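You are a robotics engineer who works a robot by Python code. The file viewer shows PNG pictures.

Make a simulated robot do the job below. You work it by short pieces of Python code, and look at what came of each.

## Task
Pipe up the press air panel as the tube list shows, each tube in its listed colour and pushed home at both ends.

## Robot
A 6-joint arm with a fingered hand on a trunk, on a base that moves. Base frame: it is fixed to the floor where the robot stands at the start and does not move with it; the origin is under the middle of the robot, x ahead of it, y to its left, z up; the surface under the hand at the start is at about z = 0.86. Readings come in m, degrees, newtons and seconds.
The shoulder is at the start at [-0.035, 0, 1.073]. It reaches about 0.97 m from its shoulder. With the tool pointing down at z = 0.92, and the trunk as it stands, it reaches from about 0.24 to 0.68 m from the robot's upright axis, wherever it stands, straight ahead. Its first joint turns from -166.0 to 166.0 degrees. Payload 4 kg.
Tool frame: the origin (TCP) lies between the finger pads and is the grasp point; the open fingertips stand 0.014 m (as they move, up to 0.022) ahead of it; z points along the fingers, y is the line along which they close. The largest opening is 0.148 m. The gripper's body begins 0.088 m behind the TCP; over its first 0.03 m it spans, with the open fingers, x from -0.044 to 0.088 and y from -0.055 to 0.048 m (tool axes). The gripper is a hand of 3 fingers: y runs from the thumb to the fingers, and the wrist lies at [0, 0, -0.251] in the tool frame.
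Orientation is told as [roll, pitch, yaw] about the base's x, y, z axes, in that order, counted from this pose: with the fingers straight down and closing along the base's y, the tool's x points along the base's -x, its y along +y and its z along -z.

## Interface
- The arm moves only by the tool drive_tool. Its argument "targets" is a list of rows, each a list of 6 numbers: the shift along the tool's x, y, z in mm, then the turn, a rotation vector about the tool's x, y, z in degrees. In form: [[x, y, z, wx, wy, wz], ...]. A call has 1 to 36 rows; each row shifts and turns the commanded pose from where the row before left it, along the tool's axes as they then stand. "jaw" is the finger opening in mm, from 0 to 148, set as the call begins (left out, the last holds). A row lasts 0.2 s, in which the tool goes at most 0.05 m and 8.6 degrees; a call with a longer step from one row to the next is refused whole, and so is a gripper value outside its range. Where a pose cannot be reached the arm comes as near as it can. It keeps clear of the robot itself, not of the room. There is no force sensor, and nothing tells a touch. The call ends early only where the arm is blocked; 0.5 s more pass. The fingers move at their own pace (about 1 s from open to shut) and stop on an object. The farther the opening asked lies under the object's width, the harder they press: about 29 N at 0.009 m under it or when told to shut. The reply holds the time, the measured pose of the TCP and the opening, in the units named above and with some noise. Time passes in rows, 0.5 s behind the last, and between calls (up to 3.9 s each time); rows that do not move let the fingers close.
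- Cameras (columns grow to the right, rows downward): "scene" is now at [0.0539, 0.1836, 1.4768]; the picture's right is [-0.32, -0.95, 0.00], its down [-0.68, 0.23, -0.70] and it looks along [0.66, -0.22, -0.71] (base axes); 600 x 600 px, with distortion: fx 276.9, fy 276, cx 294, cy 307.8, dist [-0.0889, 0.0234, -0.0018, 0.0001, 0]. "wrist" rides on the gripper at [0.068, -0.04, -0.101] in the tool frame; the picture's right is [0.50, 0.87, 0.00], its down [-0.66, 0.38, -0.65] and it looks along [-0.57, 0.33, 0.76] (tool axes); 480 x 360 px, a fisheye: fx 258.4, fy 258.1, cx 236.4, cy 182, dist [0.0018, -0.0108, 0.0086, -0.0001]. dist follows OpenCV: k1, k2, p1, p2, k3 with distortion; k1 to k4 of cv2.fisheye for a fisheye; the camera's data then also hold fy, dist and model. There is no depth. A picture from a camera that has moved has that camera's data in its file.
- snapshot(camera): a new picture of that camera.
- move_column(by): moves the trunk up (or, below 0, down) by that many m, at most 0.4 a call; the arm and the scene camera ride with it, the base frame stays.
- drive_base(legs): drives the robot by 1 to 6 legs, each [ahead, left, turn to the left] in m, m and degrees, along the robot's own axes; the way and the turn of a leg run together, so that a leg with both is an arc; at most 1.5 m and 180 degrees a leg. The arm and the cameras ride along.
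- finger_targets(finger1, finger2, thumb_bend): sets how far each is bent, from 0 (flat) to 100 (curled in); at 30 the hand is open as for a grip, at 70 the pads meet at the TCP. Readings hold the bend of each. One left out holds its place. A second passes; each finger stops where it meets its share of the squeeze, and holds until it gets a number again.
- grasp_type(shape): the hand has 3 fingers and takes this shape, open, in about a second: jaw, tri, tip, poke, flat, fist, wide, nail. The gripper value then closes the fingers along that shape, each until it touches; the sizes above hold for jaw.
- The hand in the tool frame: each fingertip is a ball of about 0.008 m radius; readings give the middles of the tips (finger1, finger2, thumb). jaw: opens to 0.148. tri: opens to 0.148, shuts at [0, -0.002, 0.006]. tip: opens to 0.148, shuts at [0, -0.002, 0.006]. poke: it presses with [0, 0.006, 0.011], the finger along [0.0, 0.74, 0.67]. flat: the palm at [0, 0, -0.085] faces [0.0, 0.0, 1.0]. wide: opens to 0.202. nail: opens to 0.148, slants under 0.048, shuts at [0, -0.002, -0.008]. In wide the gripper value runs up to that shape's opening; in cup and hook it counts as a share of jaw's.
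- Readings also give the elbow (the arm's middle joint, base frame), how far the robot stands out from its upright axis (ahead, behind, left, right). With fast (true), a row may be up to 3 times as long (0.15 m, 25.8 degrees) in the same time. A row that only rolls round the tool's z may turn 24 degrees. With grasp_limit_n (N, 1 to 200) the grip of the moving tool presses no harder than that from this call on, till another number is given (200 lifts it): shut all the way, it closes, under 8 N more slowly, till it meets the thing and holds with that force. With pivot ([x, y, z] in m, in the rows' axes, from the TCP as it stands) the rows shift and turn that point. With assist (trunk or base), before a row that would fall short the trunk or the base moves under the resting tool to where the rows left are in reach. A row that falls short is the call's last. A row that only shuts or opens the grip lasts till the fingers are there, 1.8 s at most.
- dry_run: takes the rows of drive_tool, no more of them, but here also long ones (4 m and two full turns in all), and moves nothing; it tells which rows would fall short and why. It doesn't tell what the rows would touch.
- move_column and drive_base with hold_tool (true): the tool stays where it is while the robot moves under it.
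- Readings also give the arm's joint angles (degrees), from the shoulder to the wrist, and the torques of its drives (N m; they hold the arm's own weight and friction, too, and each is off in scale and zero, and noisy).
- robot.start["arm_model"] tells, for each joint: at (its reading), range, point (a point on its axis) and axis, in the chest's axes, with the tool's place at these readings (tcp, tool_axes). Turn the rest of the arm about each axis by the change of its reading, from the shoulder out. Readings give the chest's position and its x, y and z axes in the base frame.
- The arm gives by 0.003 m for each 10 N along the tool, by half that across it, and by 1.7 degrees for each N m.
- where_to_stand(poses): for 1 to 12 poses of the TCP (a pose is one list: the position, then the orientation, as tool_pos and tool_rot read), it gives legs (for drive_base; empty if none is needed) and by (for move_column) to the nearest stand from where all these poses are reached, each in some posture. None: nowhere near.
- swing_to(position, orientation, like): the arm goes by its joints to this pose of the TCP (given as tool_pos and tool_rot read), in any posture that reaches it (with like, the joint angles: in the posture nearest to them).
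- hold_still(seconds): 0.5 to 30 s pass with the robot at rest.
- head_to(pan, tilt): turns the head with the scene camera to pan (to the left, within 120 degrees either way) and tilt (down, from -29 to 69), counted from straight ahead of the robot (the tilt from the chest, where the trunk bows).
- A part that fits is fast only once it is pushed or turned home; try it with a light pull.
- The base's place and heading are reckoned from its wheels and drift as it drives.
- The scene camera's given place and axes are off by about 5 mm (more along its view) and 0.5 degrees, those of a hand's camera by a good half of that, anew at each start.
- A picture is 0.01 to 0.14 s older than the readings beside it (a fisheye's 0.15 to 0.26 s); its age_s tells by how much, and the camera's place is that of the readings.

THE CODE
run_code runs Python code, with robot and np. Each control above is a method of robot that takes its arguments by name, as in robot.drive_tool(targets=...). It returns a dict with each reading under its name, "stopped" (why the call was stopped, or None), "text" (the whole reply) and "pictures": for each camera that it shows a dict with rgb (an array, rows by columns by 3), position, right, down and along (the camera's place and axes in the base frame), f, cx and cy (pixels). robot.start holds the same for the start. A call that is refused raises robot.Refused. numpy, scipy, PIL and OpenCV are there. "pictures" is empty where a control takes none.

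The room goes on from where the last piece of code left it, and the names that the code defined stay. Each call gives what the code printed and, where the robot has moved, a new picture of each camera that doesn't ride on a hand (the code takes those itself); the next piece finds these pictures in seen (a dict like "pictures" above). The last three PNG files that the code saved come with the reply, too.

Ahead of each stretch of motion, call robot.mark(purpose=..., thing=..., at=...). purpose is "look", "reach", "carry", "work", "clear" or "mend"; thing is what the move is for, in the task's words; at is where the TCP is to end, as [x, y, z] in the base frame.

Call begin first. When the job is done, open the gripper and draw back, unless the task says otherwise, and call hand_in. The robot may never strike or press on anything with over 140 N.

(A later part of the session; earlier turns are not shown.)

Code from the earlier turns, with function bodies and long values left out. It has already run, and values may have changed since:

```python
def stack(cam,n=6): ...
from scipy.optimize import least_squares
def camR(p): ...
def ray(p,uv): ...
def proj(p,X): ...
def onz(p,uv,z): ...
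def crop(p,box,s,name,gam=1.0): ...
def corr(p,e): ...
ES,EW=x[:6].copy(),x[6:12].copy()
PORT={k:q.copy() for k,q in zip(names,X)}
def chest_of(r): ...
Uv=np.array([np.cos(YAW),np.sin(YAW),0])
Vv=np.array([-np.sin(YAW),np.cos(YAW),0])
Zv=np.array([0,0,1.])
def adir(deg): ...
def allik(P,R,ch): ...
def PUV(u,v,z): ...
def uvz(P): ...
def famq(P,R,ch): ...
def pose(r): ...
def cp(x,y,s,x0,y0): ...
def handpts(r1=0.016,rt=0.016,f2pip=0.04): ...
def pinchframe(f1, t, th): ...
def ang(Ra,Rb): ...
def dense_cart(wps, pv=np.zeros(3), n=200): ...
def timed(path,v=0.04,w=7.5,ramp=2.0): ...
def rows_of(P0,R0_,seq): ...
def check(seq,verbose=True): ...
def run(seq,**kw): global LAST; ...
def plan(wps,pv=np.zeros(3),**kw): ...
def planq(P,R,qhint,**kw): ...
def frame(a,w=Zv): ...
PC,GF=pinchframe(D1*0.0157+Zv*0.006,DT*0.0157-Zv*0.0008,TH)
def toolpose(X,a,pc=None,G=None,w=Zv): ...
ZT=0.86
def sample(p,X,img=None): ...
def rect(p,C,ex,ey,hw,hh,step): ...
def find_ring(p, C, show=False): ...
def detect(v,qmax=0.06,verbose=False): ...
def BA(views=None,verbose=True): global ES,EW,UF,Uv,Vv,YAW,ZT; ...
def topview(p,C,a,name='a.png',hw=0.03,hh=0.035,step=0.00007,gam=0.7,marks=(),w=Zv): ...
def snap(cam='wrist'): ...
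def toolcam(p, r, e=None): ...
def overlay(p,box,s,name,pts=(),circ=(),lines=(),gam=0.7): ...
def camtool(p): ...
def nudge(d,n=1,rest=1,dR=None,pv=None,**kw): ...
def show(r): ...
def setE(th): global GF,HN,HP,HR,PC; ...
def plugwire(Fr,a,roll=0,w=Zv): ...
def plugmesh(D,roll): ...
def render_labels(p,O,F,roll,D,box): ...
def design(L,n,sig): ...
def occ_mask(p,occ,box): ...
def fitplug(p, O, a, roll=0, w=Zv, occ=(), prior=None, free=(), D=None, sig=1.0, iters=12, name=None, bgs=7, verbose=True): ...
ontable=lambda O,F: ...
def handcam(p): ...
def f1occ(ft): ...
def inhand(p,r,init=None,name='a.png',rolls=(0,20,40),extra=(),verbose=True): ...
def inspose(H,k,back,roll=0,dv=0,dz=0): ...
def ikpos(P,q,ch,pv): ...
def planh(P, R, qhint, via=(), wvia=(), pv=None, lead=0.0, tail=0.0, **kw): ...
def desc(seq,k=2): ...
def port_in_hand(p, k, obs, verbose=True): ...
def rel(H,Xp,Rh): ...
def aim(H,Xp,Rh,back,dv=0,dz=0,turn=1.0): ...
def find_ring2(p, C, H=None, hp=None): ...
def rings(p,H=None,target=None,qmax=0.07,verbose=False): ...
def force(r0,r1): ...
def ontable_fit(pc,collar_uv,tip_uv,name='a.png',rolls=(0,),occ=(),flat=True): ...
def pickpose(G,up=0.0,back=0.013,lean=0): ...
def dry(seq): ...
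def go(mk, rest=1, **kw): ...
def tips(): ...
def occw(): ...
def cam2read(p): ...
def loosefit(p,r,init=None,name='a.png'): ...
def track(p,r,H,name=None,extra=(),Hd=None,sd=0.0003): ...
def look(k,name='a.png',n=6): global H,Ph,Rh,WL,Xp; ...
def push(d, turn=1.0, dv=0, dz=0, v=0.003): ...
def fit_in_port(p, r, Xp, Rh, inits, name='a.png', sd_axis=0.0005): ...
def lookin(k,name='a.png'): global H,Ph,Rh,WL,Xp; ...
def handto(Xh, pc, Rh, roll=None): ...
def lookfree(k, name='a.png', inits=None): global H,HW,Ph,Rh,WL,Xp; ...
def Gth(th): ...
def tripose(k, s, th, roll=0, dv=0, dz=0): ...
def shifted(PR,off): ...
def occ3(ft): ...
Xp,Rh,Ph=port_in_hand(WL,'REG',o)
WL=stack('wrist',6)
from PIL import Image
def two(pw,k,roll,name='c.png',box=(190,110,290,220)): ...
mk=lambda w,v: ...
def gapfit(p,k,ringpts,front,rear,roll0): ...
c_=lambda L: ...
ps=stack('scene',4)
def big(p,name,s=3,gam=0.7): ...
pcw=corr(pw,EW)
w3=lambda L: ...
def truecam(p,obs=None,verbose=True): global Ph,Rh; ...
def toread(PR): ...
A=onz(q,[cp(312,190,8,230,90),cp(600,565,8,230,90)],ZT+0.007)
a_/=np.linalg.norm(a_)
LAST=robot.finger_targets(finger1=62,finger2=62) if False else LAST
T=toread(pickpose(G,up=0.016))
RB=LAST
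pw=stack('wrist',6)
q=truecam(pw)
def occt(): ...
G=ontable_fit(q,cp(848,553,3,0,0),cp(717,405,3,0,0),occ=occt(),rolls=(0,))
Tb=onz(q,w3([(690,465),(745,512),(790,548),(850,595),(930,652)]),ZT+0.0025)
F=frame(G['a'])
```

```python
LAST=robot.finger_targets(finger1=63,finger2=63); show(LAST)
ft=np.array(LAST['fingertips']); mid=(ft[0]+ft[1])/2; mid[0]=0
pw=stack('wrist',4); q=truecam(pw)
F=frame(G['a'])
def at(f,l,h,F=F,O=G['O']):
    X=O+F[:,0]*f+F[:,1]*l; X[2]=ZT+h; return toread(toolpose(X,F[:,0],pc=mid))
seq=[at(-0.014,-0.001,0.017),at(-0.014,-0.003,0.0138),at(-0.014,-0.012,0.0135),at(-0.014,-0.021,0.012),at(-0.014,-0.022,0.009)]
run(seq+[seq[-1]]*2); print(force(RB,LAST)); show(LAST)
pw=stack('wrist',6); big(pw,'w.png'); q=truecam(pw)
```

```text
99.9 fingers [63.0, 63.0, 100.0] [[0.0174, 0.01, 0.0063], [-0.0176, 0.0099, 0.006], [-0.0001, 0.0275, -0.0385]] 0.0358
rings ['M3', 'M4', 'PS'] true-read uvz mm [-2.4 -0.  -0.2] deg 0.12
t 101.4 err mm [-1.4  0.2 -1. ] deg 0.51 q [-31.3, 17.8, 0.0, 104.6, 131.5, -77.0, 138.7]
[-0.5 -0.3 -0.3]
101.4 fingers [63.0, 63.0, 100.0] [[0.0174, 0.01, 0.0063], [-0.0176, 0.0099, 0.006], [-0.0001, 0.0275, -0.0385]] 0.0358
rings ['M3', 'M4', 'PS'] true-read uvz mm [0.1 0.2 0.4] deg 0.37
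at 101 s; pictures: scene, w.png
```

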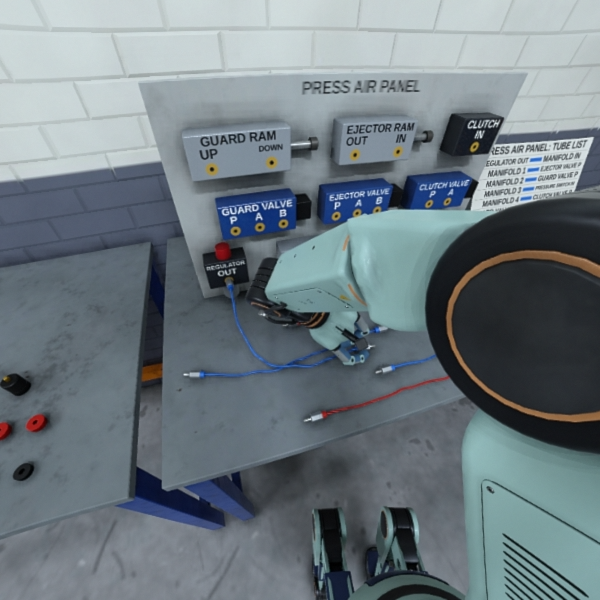

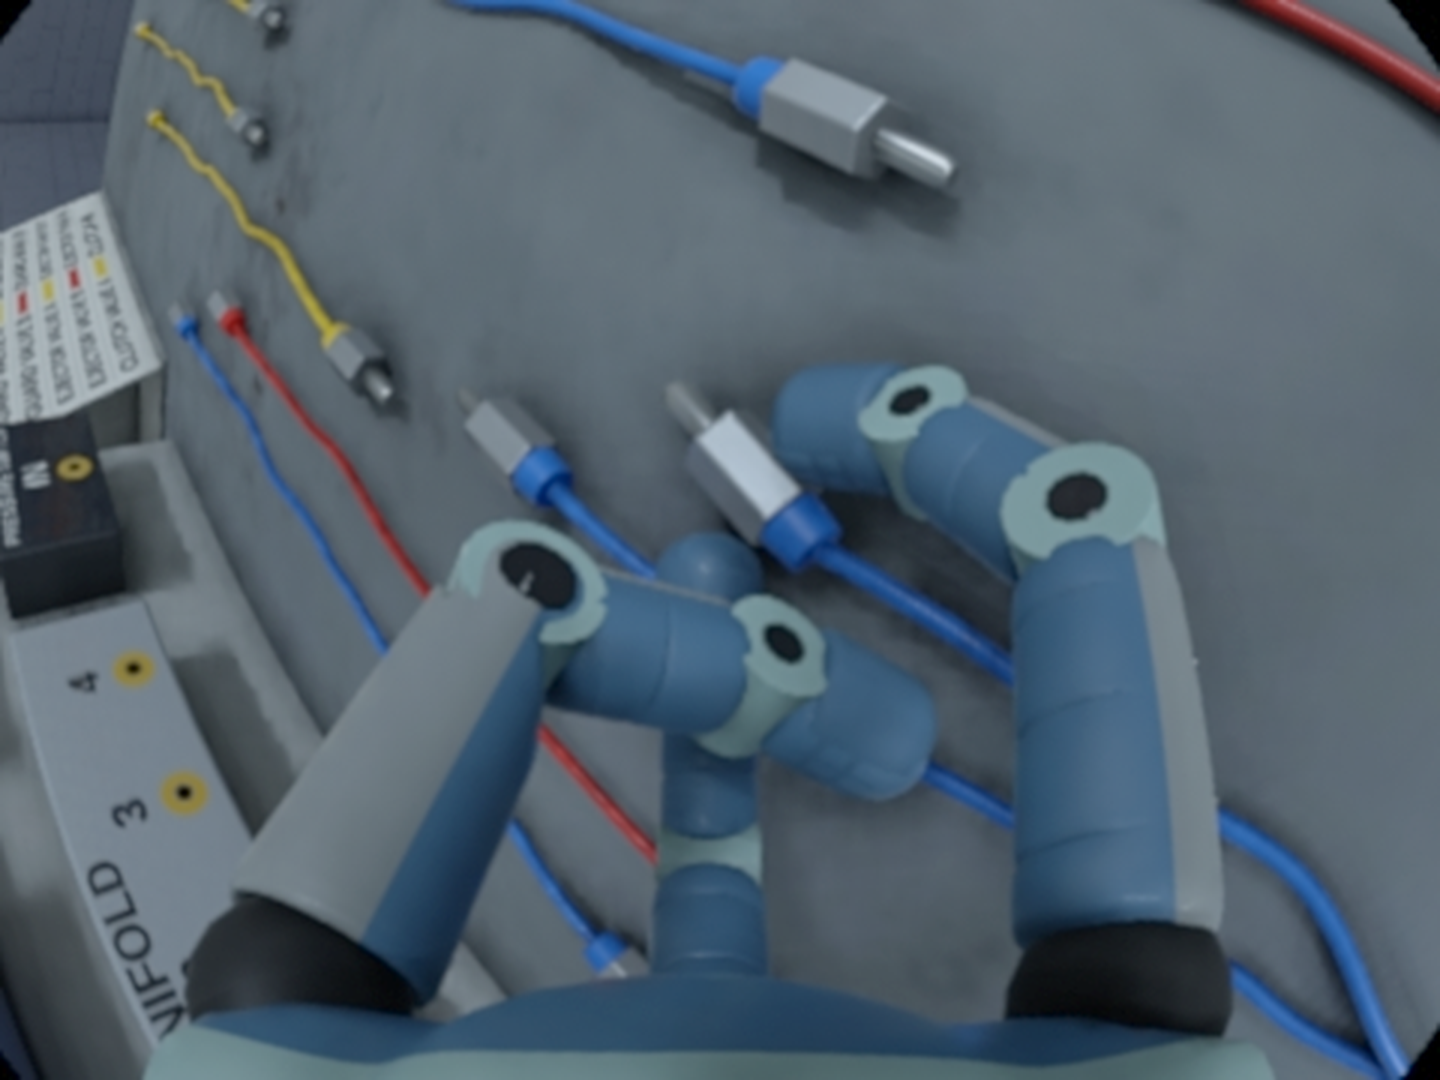

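```python
def tipsin(G):
    F=frame(G['a']); t=(Ph+np.array(LAST['fingertips'])@Rh.T-G['O'])@F*1000; print('tips in plug frame (fwd,left,up)',t[:2].round(1).tolist(),'hand yaw vs plug',round(np.degrees(np.arcsin((Rh@GF[:,0])@F[:,1])),1)); return t
G=ontable_fit(q,cp(818,548,3,0,0),cp(674,387,3,0,0),occ=occt(),rolls=(0,)); tipsin(G)
```

```text
len 0.0424 O uvz [ 0.4135 -0.0725  0.8678] az -97.4 init az -99.2 roll -28 rms 5.4
tips in plug frame (fwd,left,up) [[-15.3, -14.0, 1.4], [-14.3, 21.0, 1.7]] hand yaw vs plug -1.8
at 101 s; pictures: a.png
```

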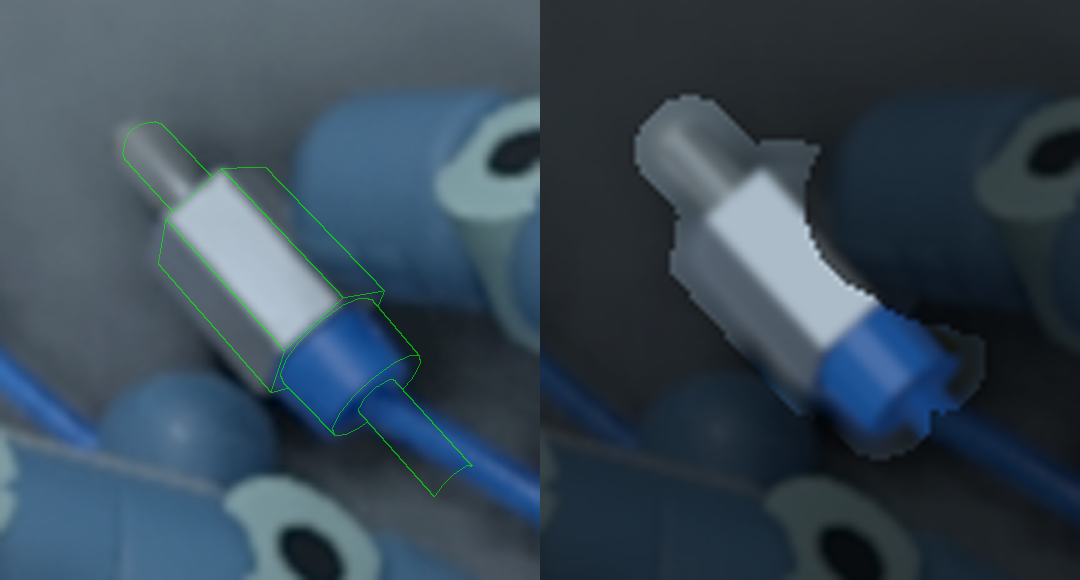

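```python
F=frame(G['a']); nudge(F[:,0]*0.002-F[:,1]*0.0015-Zv*0.002,1,0); print(force(RB,LAST))
LAST=robot.finger_targets(finger1=75,finger2=75); show(LAST); print(force(RB,LAST))
pw=stack('wrist',6); big(pw,'w.png'); H=inhand(pw,LAST,name='a.png')
```

```text
t 102.0 err mm [1.6 0.7 2.4] deg 0.0 q [-31.0, 17.6, 0.0, 105.2, 131.4, -76.6, 138.8]
[-0.4 -0.6 -0.8]
103.1 fingers [68.0, 68.0, 100.0] [[0.0144, 0.0008, 0.0048], [-0.0124, 0.0032, 0.0045], [-0.0001, 0.0275, -0.0385]] 0.037
[-0.3  0.  -0.1]
fit it 1 x [-0.26 -0.33  0.43  0.37 -0.34 -0.62] sd [0.07 0.08 0.12 0.14 0.2  0.37] rms 5.34
pinch in plug frame mm [-12.1  -1.4   2.5] yaw,pitch [3.1 2.4] roll 36 tip(G) [29.3  1.8  3.8] rms 5.3
at 103 s; pictures: scene, w.png, a.png
```

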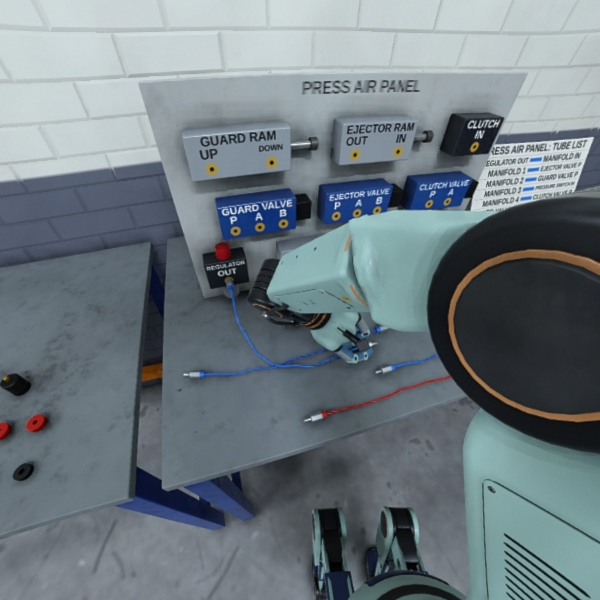

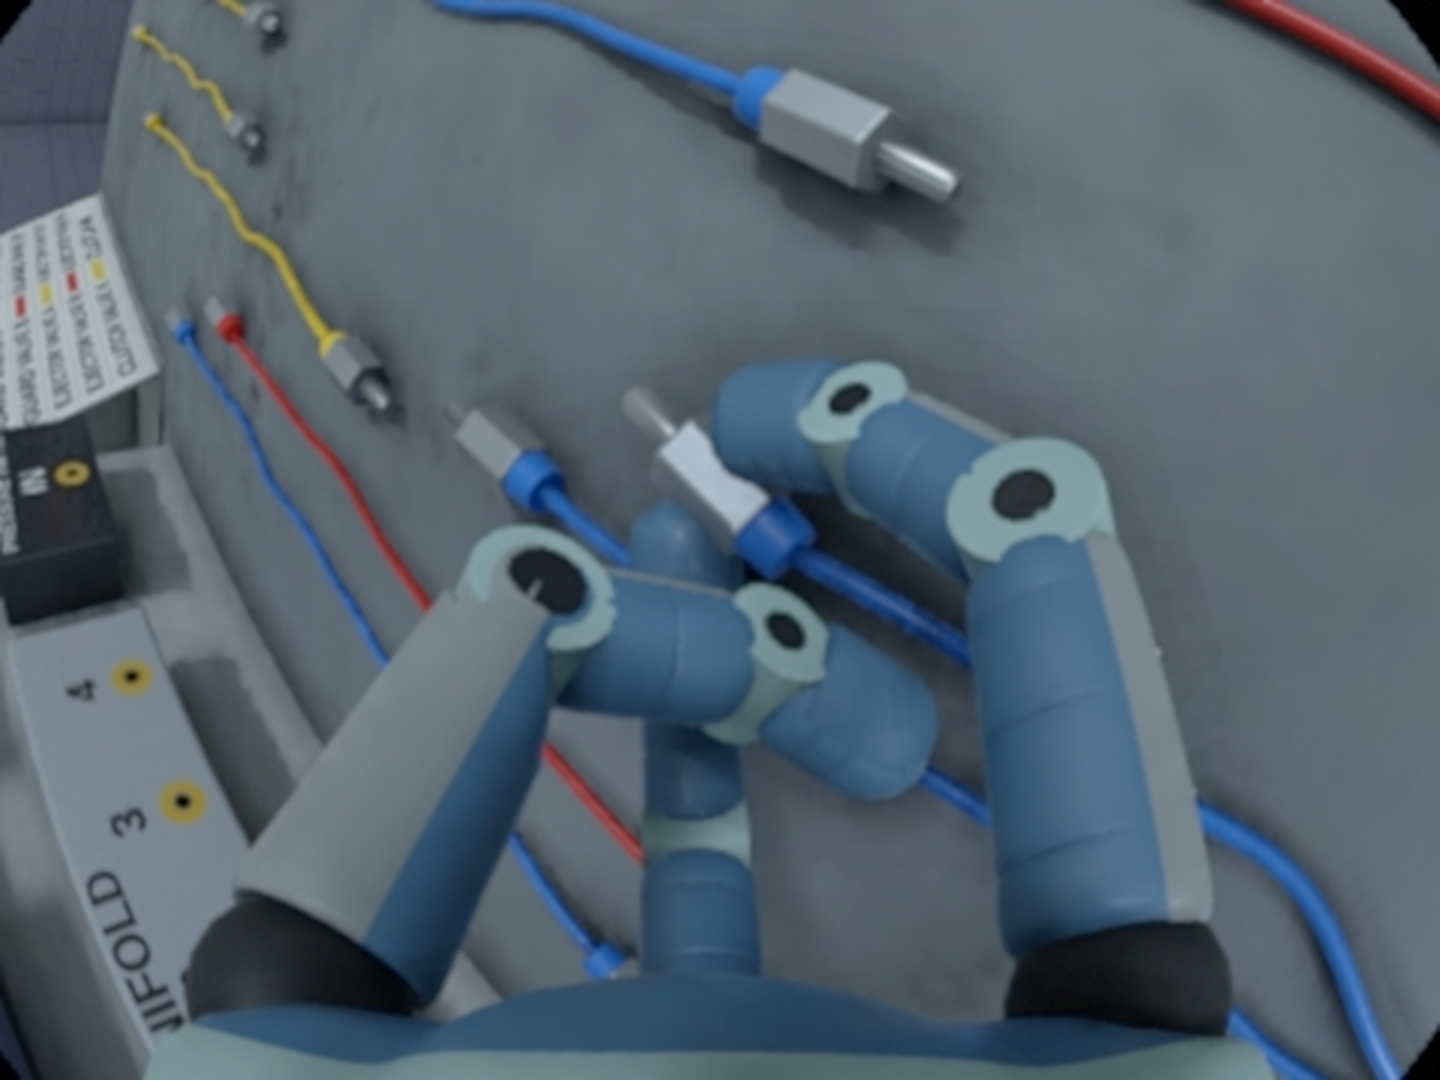

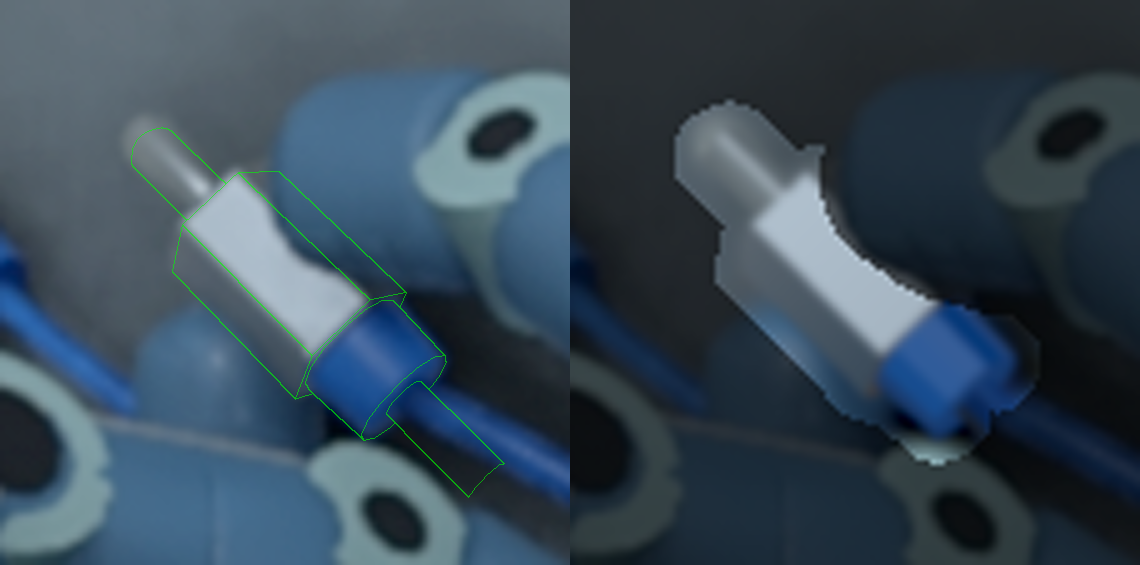

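```python
ch=chest_of(LAST); H0=H
print(robot.start['arm_model'])
for k in ['MIN','M1','M2','M3','M4','PS','GP','EP','CP']:
    for roll in (-15,0,15):
        s=''
        for th in (45,58,72):
            P,R=tripose(k,0.018,th,roll); s+=' | '+' '.join(str(np.round(q_[3:]).astype(int).tolist()) for q_ in allik(P,R,ch))
        print(k,roll,s)
```

```text
{'at': [-44.28, -5.33, 0.0, 71.59, -7.08, 106.63, -48.17], 'range': [[-164.0, 164.0], [-84.0, 118.0], [0.0, 0.0], [2.0, 147.0], [-164.0, 164.0], [-115.0, 115.0], [-172.0, 172.0]], 'point': [[0.03, 0.0, -0.1675], [0.03, 0.0, 0.0], [0.0225, -0.0073, 0.1118], [0.0322, 0.0021, 0.3763], [0.0937, 0.0621, 0.4556], [0.2477, 0.2123, 0.5502], [0.2596, 0.2123, 0.4813]], 'axis': [[0.0, 0.0, -1.0], [-0.6981, 0.716, 0.0], [0.0, 0.0, 0.0], [-0.6981, 0.716, 0.0], [0.6554, 0.639, 0.4026], [-0.6573, 0.7452, -0.1128], [0.1689, -0.0002, -0.9856]], 'slides': [False, False, False, False, False, False, False], 'tcp': [0.2901, 0.2123, 0.3032], 'tool_axes': [[-0.9856, 0.0001, -0.1689], [0.0001, 1.0, -0.0001], [0.1689, -0.0002, -0.9856]]}
MIN -15  | [-72, 22, -117] [108, -22, 63] | [50, -23, 120] [-130, 23, -60] | [17, -42, 150] [-163, 42, -30]
MIN 0  | [-33, 10, -149] [147, -10, 31] | [20, -15, 159] [-160, 15, -21] | [6, -39, 172] [-174, 39, -8]
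MIN 15  | [55, 13, 132] [-125, -13, -48] | [-29, -17, -143] [151, 17, 37] | [-6, -40, -164] [174, 40, 16]
M1 -15  | [-66, 15, -128] [114, -15, 52] | [29, -18, 136] [-151, 18, -44] | [2, -40, 160] [-178, 40, -20]
M1 0  | [14, 9, 161] [-166, -9, -19] | [-18, -14, -168] [162, 14, 12] | [-10, -39, -176] [170, 39, 4]
M1 15  | [62, 21, 120] [-118, -21, -60] | [-53, -21, -123] [127, 21, 57] | [-22, -40, -153] [158, 40, 27]
M2 -15  | [-44, 9, -154] [136, -9, 26] | [-2, -15, 163] [178, 15, -17] | [-13, -39, 171] [167, 39, -9]
M2 0  | [43, 14, 128] [-137, -14, -52] | [-49, -17, -141] [131, 17, 39] | [-25, -39, -165] [155, 39, 15]
M2 15  | [64, 28, 115] [-116, -28, -65] | [-69, -27, -111] [111, 27, 69] | [-36, -42, -143] [144, 42, 37]
M3 -15  | [11, 7, 147] [-169, -7, -33] | [-34, -16, -169] [146, 16, 11] | [-28, -40, -178] [152, 40, 2]
M3 0  | [52, 21, 114] [-128, -21, -66] | [-67, -23, -126] [113, 23, 54] | [-39, -41, -155] [141, 41, 25]
M3 15  | [63, 35, 112] [-117, -35, -68] | [-79, -33, -104] [101, 33, 76] | [-48, -45, -135] [132, 45, 45]
M4 -15  | [42, 12, 112] [-138, -12, -68] | [-57, -20, -149] [123, 20, 31] | [-40, -42, -168] [140, 42, 12]
M4 0  | [55, 28, 108] [-125, -28, -72] | [-79, -29, -117] [101, 29, 63] | [-50, -44, -146] [130, 44, 34]
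M4 15  | [62, 42, 111] [-118, -42, -69] | [-87, -39, -99] [93, 39, 81] | [-58, -48, -127] [122, 48, 53]
PS -15  | [51, 27, 98] [-129, -27, -82] | [-87, -31, -124] [93, 31, 56] | [-63, -46, -149] [117, 46, 31]
PS 0  | [53, 43, 107] [-127, -43, -73] | [82, 41, 78] [-98, -41, -102] | [-71, -49, -128] [109, 49, 52]
PS 15  | [56, 58, 116] [-124, -58, -64] | [79, 51, 94] [-101, -51, -86] | [-76, -54, -110] [104, 54, 70]
GP -15  | [-54, 47, -132] [126, -47, 48] | [-81, 36, -106] [99, -36, 74] | [61, -37, 110] [-119, 37, -70]
GP 0  | [-39, 35, -137] [141, -35, 43] | [-76, 25, -99] [104, -25, 81] | [54, -31, 129] [-126, 31, -51]
GP 15  | [-13, 25, -151] [167, -25, 29] | [-73, 12, -91] [107, -12, 89] | [42, -27, 154] [-138, 27, -26]
EP -15  | [-28, 28, -168] [152, -28, 12] | [-65, 8, -133] [115, -8, 47] | [-1, -20, 163] [179, 20, -17]
EP 0  | [8, 28, 166] [-172, -28, -14] | [45, 8, 129] [-135, -8, -51] | [-25, -20, -161] [155, 20, 19]
EP 15  | [37, 35, 148] [-143, -35, -32] | [73, 20, 113] [-107, -20, -67] | [-42, -24, -131] [138, 24, 49]
CP -15  | [27, 32, 127] [-153, -32, -53] | [70, 25, 84] [-110, -25, -96] | [-69, -35, -137] [111, 35, 43]
CP 0  | [40, 46, 126] [-140, -46, -54] | [69, 37, 98] [-111, -37, -82] | [-76, -40, -117] [104, 40, 63]
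CP 15  | [50, 59, 129] [-130, -59, -51] | [71, 48, 108] [-109, -48, -72] | [-80, -46, -100] [100, 46, 80]
at 103 s; pictures: none, as the robot has not moved
```

```python
K='MIN'; ROLL=-17
P,R=inspose(H,K,0.020,ROLL); P0,R0_=pose(LAST); c0=P0+R0_@PC; c1=P+R@PC
mk=lambda w,v: planh(P,R,np.array([-26,7,104,108,-22,63.]),via=[c0+Zv*0.03+Uv*0.005,PUV(0.48,-0.025,0.945),c1-Uv*0.03],lead=0.1,tail=0.08,w=w,v=v)
seq=mk(7.5,0.04); desc(seq)
robot.mark(purpose='carry',thing='blue tube plug to MANIFOLD IN',at=P.tolist())
go(mk,rest=2); show(LAST); RB=LAST
pw=stack('wrist',6); big(pw,'w.png'); H=H0=inhand(pw,LAST,name='a.png',rolls=(0,15,30,45))
```

```text
[ 0.419 -0.061  0.88 ] az -99 el 0 roll 1
[ 0.424 -0.061  0.903] az -88 el -3 roll 1
[ 0.44  -0.053  0.923] az -74 el -4 roll 1
[ 0.463 -0.037  0.94 ] az -60 el -4 roll 1
[ 0.485 -0.021  0.945] az -47 el -3 roll -2
[ 0.507 -0.001  0.944] az -33 el -3 roll -5
[0.529 0.017 0.942] az -20 el -2 roll -10
[0.55  0.023 0.941] az -7 el -2 roll -15
[0.571 0.022 0.941] az -4 el -1 roll -17
[0.571 0.022 0.941] az -4 el -1 roll -17
rows 17 ok True ikerr 0.0 qend [-30.   6. 111. 108. -29.  65.] min [-34.   2. 105. 108. -77.  65.] max [-30.  18. 114. 131. -29. 139.] step [1. 3. 2. 2. 4. 6.] zmin 0.8707 umax 0.5782
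t 107.1 err mm [ 0.8 -1.5 -0.9] deg 0.08 q [-29.8, 5.8, 0.0, 110.7, 107.7, -29.0, 65.4]
107.1 fingers [68.0, 68.0, 100.0] [[0.0144, 0.0008, 0.0048], [-0.0124, 0.0032, 0.0045], [-0.0001, 0.0275, -0.0385]] 0.037
fit it 1 x [-0.01 -0.09  0.16  0.09  0.06  0.04] sd [0.1  0.17 0.25 0.31 0.43 0.72] rms 3.57
pinch in plug frame mm [-12.   -1.1   3.6] yaw,pitch [1.5 6.8] roll 34 tip(G) [29.5  0.8  4.7] rms 3.6
at 107 s; pictures: scene, w.png, a.png
```

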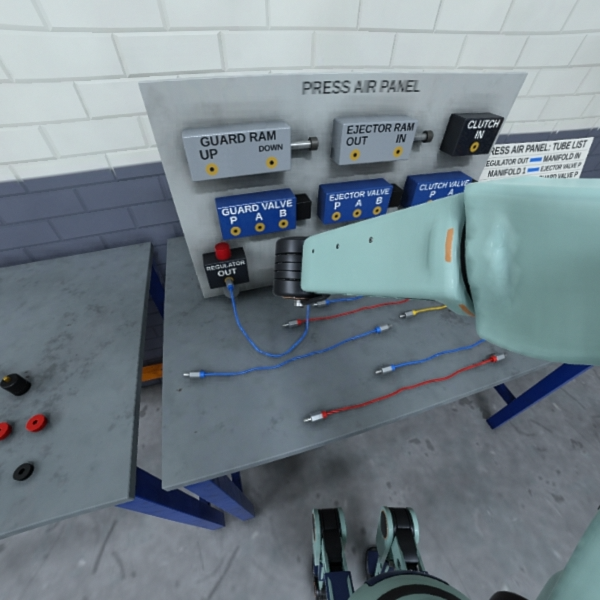

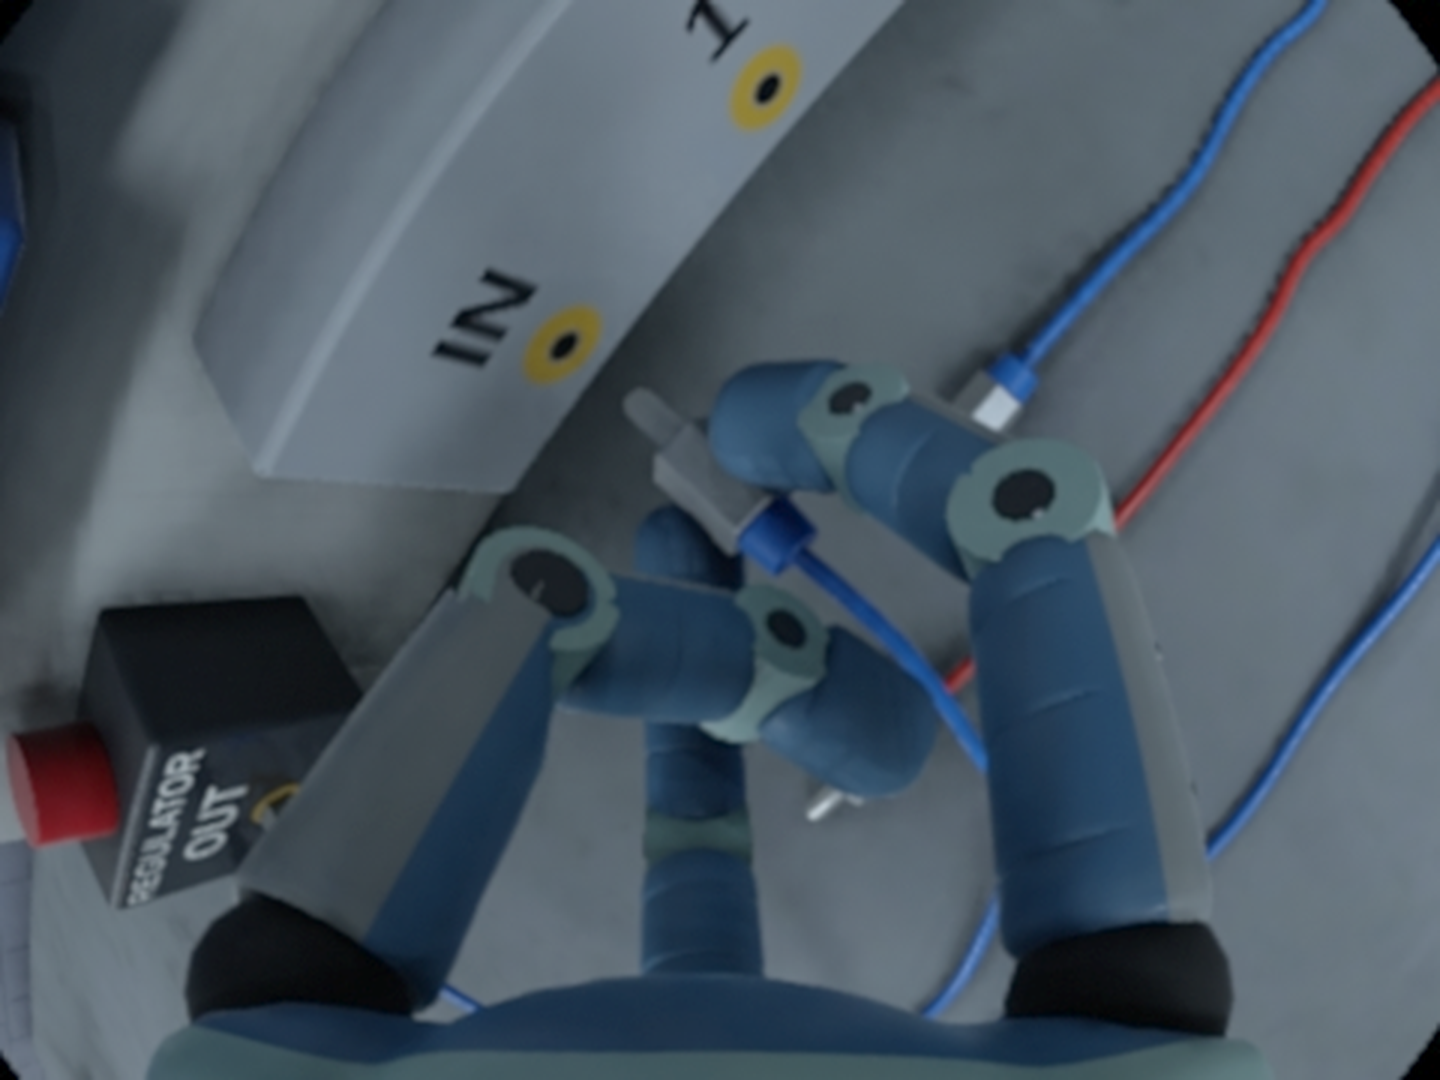

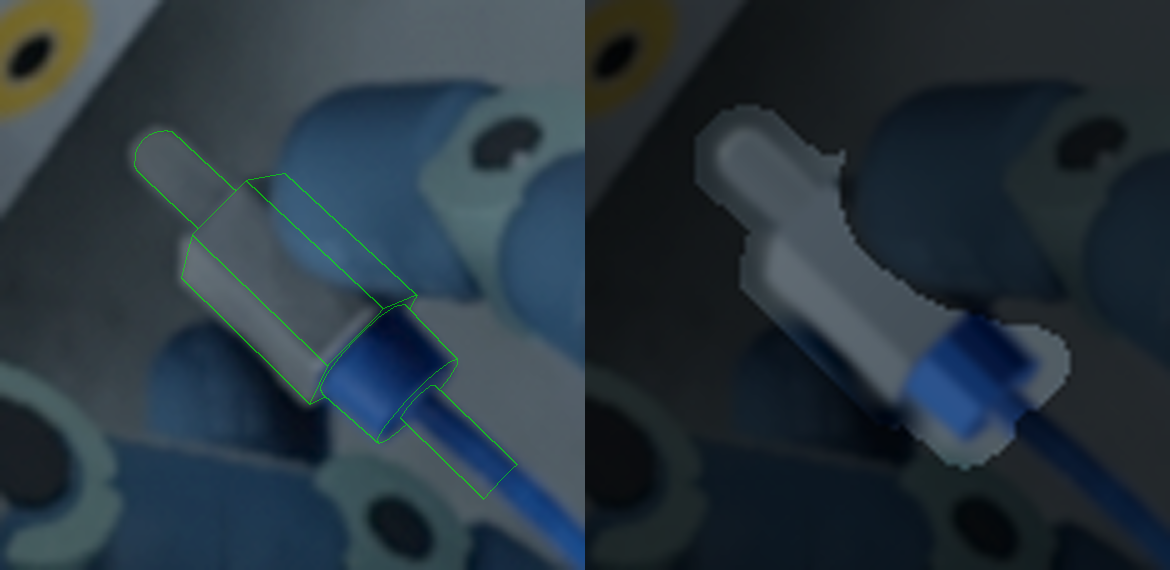

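```python
o=rings(pw,None,K); Xp,Rh,Ph=port_in_hand(pw,K,o); rel(H,Xp,Rh)
seq=[aim(H,Xp,Rh,0.012,turn=0.5),aim(H,Xp,Rh,0.005),aim(H,Xp,Rh,0.0),aim(H,Xp,Rh,-0.005),aim(H,Xp,Rh,-0.009,dz=-0.0005)]
robot.mark(purpose='work',thing='blue tube plug into MANIFOLD IN',at=seq[-1][0].tolist())
if dry(seq):
    run(seq+[seq[-1]]*2); print(force(RB,LAST)); show(LAST)
    e=look(K); big(WL,'w.png')
```

```text
MIN [-1.2  1.9] q 0.032 r 9.57 True
rings ['MIN', 'M1'] cam shift uvz mm [ 0.3  1.2 -2.2] res px [ 0.02 -0.03 -0.02  0.06]
tip-port uvz mm [-20.3  -2.1  -0.6] yaw,pitch [-0.2  4.8]
t 108.7 err mm [-1.2 -0.2  1.2] deg 0.63 q [-29.1, 10.6, 0.0, 100.2, 124.6, -33.3, 46.8]
[1.  0.5 1.7]
108.7 fingers [69.0, 69.0, 100.0] [[0.0138, 0.0005, 0.004], [-0.0091, 0.0059, 0.0031], [-0.0001, 0.0275, -0.0385]] 0.0371
  MIN [ 2.5 -2.3] q 0.029 r 9.51 True
rings ['MIN', 'M1'] cam shift uvz mm [ 2.7 -0.4 -5. ] res px [-0.1  -0.23  0.08  0.19]
grip point moved mm [ 5.8 -2.   1.2] yaw,pitch [-6.5 13.3] roll 36 rms 5.8
tip-port uvz mm [16.  -7.4  1. ] yaw,pitch [-6.5  8.4]
at 109 s; pictures: scene, a.png, w.png
```

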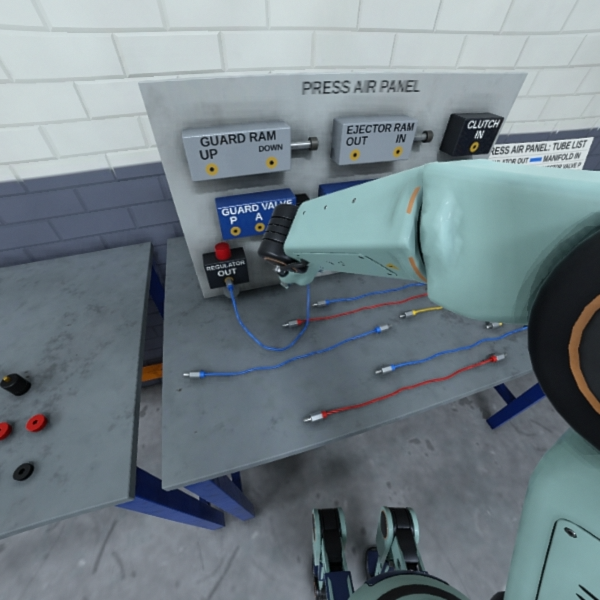

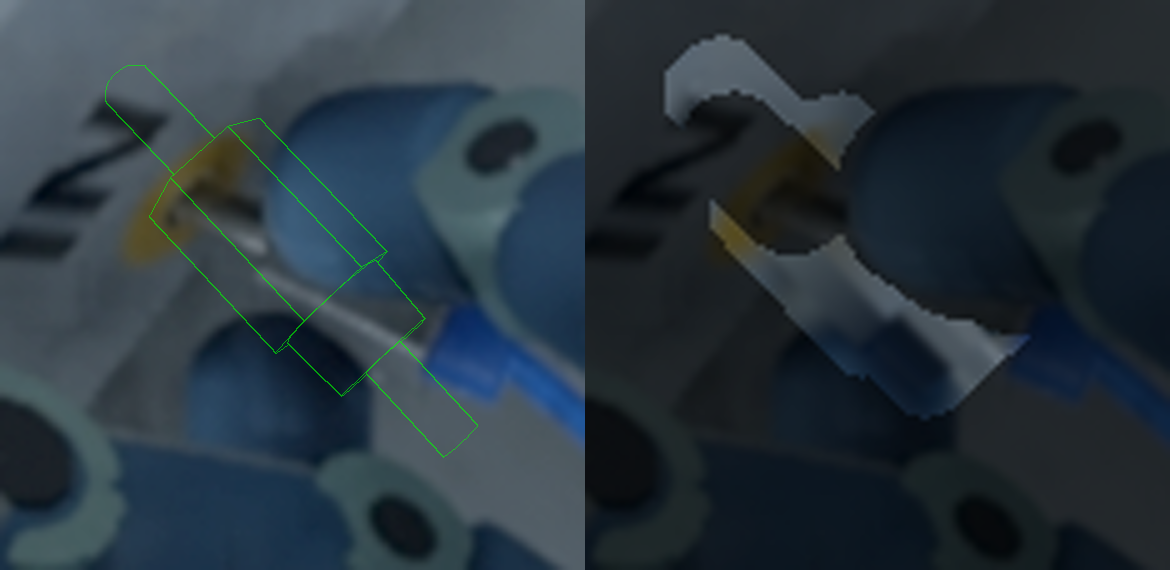

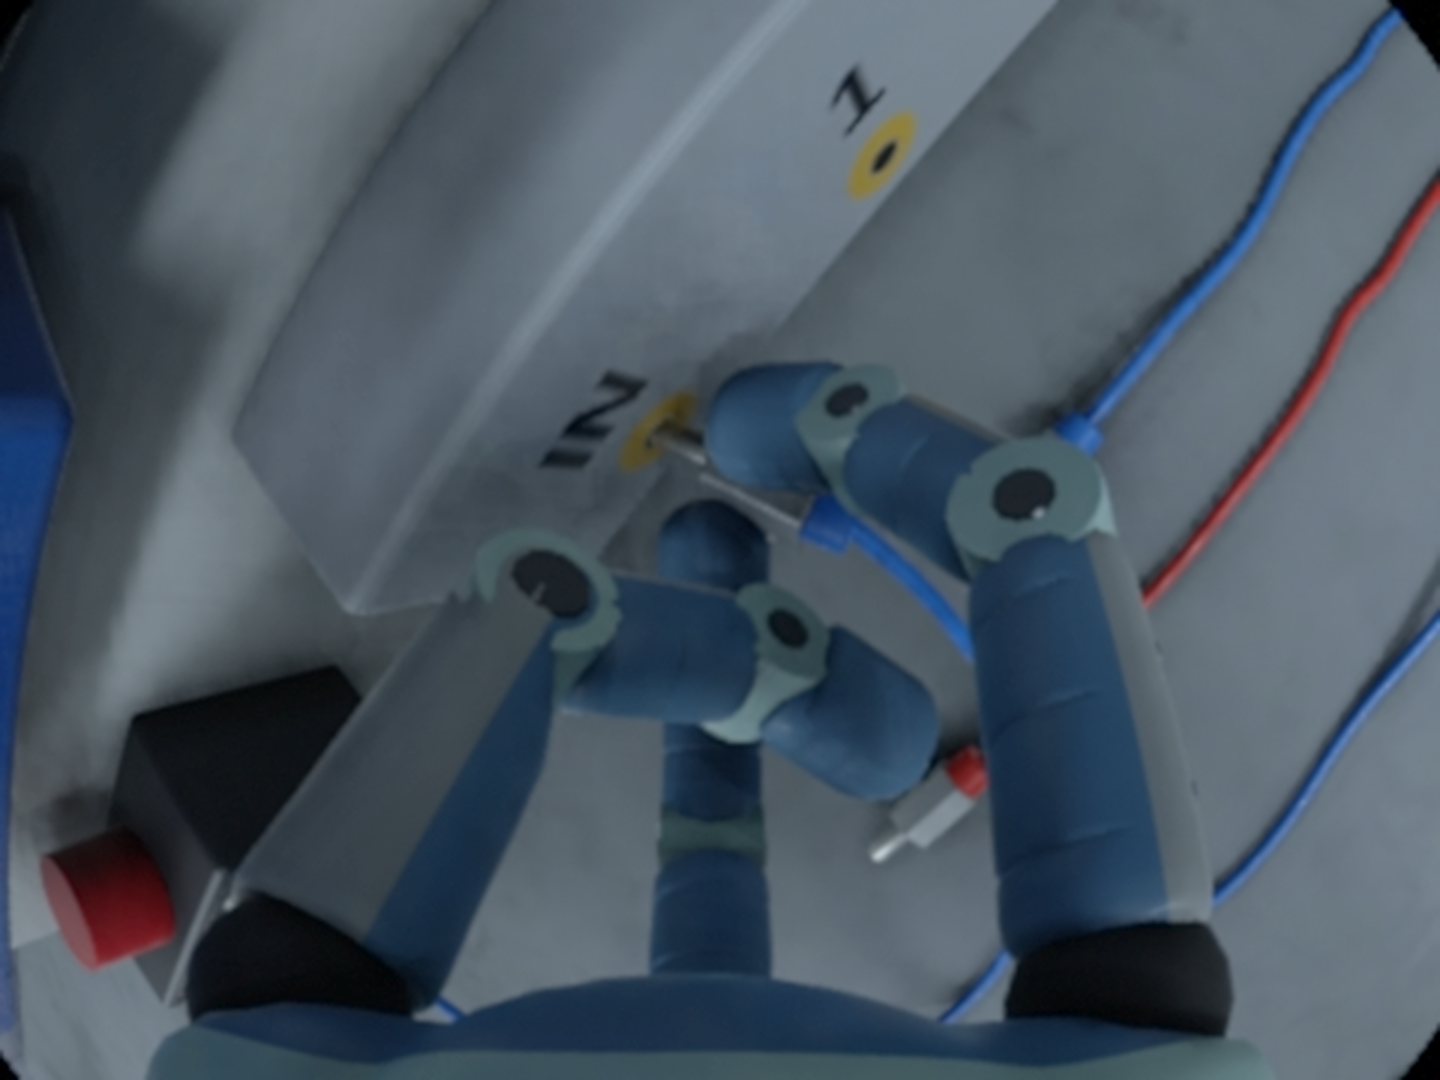

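```python
WL=stack('wrist',12); crop(WL,(195,115,305,195),12,'a.png',0.55)
ft=np.array(LAST['fingertips']); print(ft)
print('port in G frame',(GF.T@(Xp-PC)*1000).round(1),'H0 tip',(GF.T@(H0['tip']-PC)*1000).round(1),'tips',((ft[:2]-PC)@GF*1000).round(1))
```

```text
[[ 0.0138  0.0005  0.004 ]
 [-0.0091  0.0059  0.0031]
 [-0.0001  0.0275 -0.0385]]
port in G frame [18.2  1.6  8.2] H0 tip [29.5  0.8  4.7] tips [[  3.9 -13.8   6.7]
 [ -0.6   9.1   3.5]]
at 109 s; pictures: a.png
```

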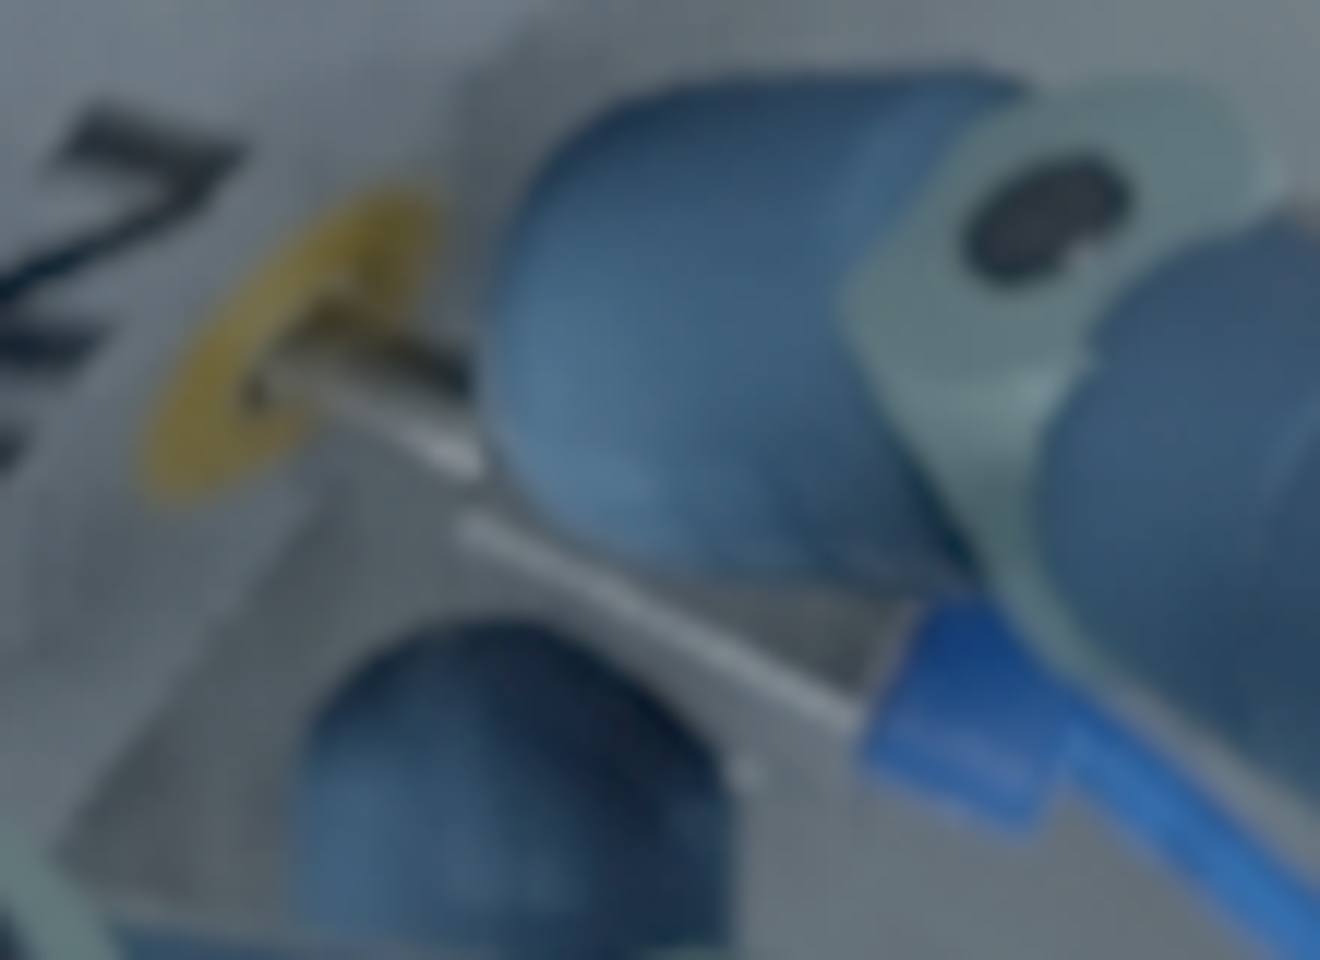

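```python
Uh=Rh.T@Uv
hq=handcam(WL)
# collar rear centre and rays
for dep,yw,pt in [(0.002,10,20),(0.002,20,10),(0.002,0,30),(0.003,20,25)]:
    f=fit_in_port(WL,LAST,Xp,Rh,[(dep,yw,pt,ro) for ro in (20,40,0)],'a%d.png'%(yw+pt) if False else 'a.png',sd_axis=0.001); rel(f,Xp,Rh); print('  tips in plug frame',((ft[:2]-f['O'])@f['F']*1000).round(1).tolist())
```

```text
pinch in plug frame [10.3 -6.3 14.1] in-hand yaw,pitch [-18.8  67.6] roll 17 rms 4.9
tip-port uvz mm [-1.8 -1.4 -4.2] yaw,pitch [ 7.3 50.1]
  tips in plug frame [[14.0, -17.0, 11.0], [6.7, 4.5, 17.1]]
pinch in plug frame [-5.3  1.8  9.4] in-hand yaw,pitch [11.8 40.3] roll 59 rms 5.2
tip-port uvz mm [ 4.3 -1.   2.1] yaw,pitch [16.  27.8]
  tips in plug frame [[-4.4, -9.9, 10.7], [-6.2, 13.4, 8.2]]
pinch in plug frame [  4.4 -13.6   8.3] in-hand yaw,pitch [-41.9  58.7] roll 16 rms 5.8
tip-port uvz mm [ 1.4 -0.7  1.4] yaw,pitch [-6.2 50. ]
  tips in plug frame [[10.6, -21.0, 1.6], [-1.8, -6.1, 15.0]]
pinch in plug frame [12.4 -8.5 13.8] in-hand yaw,pitch [-28.8  70.2] roll 25 rms 4.6
tip-port uvz mm [-1.6 -1.6 -5.2] yaw,pitch [ 5.6 52. ]
  tips in plug frame [[16.4, -18.5, 9.0], [8.3, 1.4, 18.5]]
at 109 s; pictures: a.png
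```

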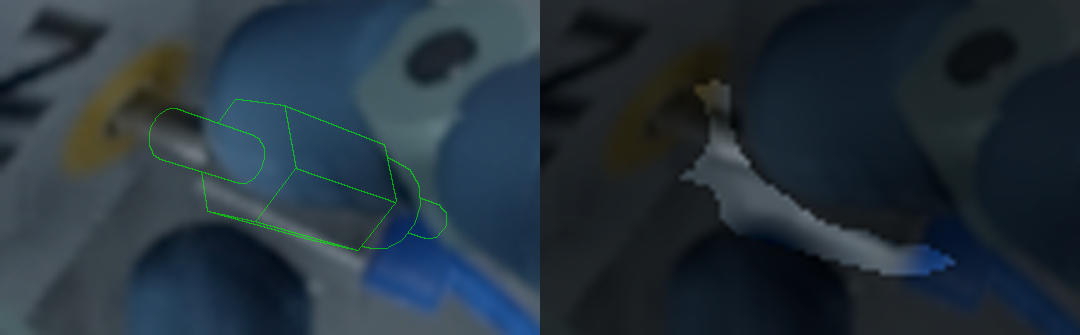

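```python
c12=lambda x,y:cp(x,y,12,195,115)
d=ray(hq,[c12(1082,712)])[0]; C=hq['position']; print('port dist',np.linalg.norm(Xp-C))
ims=[]
for t in (0.120,0.126,0.132,0.138,0.144):
    Xc=C+d*t; a_=Xp-Xc; L=np.linalg.norm(a_); a_/=L; O=Xc+a_*0.028; F=frame(a_,GF[:,2])
    print(t,'depth',round(42-L*1000,1),'yaw,pitch vs port',np.degrees(np.arcsin(uvz(Rh@a_)[1:])).round(1),'view angle',round(np.degrees(np.arccos(a_@d))),'tips',((ft[:2]-O)@F*1000).round(1).tolist())
    overlay(hq,(200,120,300,195),6,'a.png',lines=plugwire(O,a_,30,GF[:,2]),gam=0.55); ims.append(np.array(Image.open('a.png')))
Image.fromarray(np.concatenate([np.concatenate(ims[:3],1),np.concatenate(ims[3:]+[ims[0]*0],1)],0)).save('a.png')
```

```text
port dist 0.13916498415089507
0.12 depth 1.5 yaw,pitch vs port [ 21.1 -10.9] view angle 70 tips [[-7.2, -7.5, -0.7], [-1.3, 15.0, -4.1]]
0.126 depth 3.1 yaw,pitch vs port [20.5 -2.6] view angle 78 tips [[-8.3, -8.5, 2.0], [-4.0, 14.3, -2.0]]
0.132 depth 3.9 yaw,pitch vs port [19.5  6.2] view angle 87 tips [[-8.1, -9.5, 4.6], [-5.7, 13.5, 0.4]]
0.138 depth 3.7 yaw,pitch vs port [18.  15.2] view angle 96 tips [[-6.5, -10.6, 6.9], [-6.0, 12.6, 3.0]]
0.144 depth 2.6 yaw,pitch vs port [16.1 23.8] view angle 105 tips [[-3.7, -11.8, 8.8], [-5.0, 11.5, 5.8]]
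at 109 s; pictures: a.png
```

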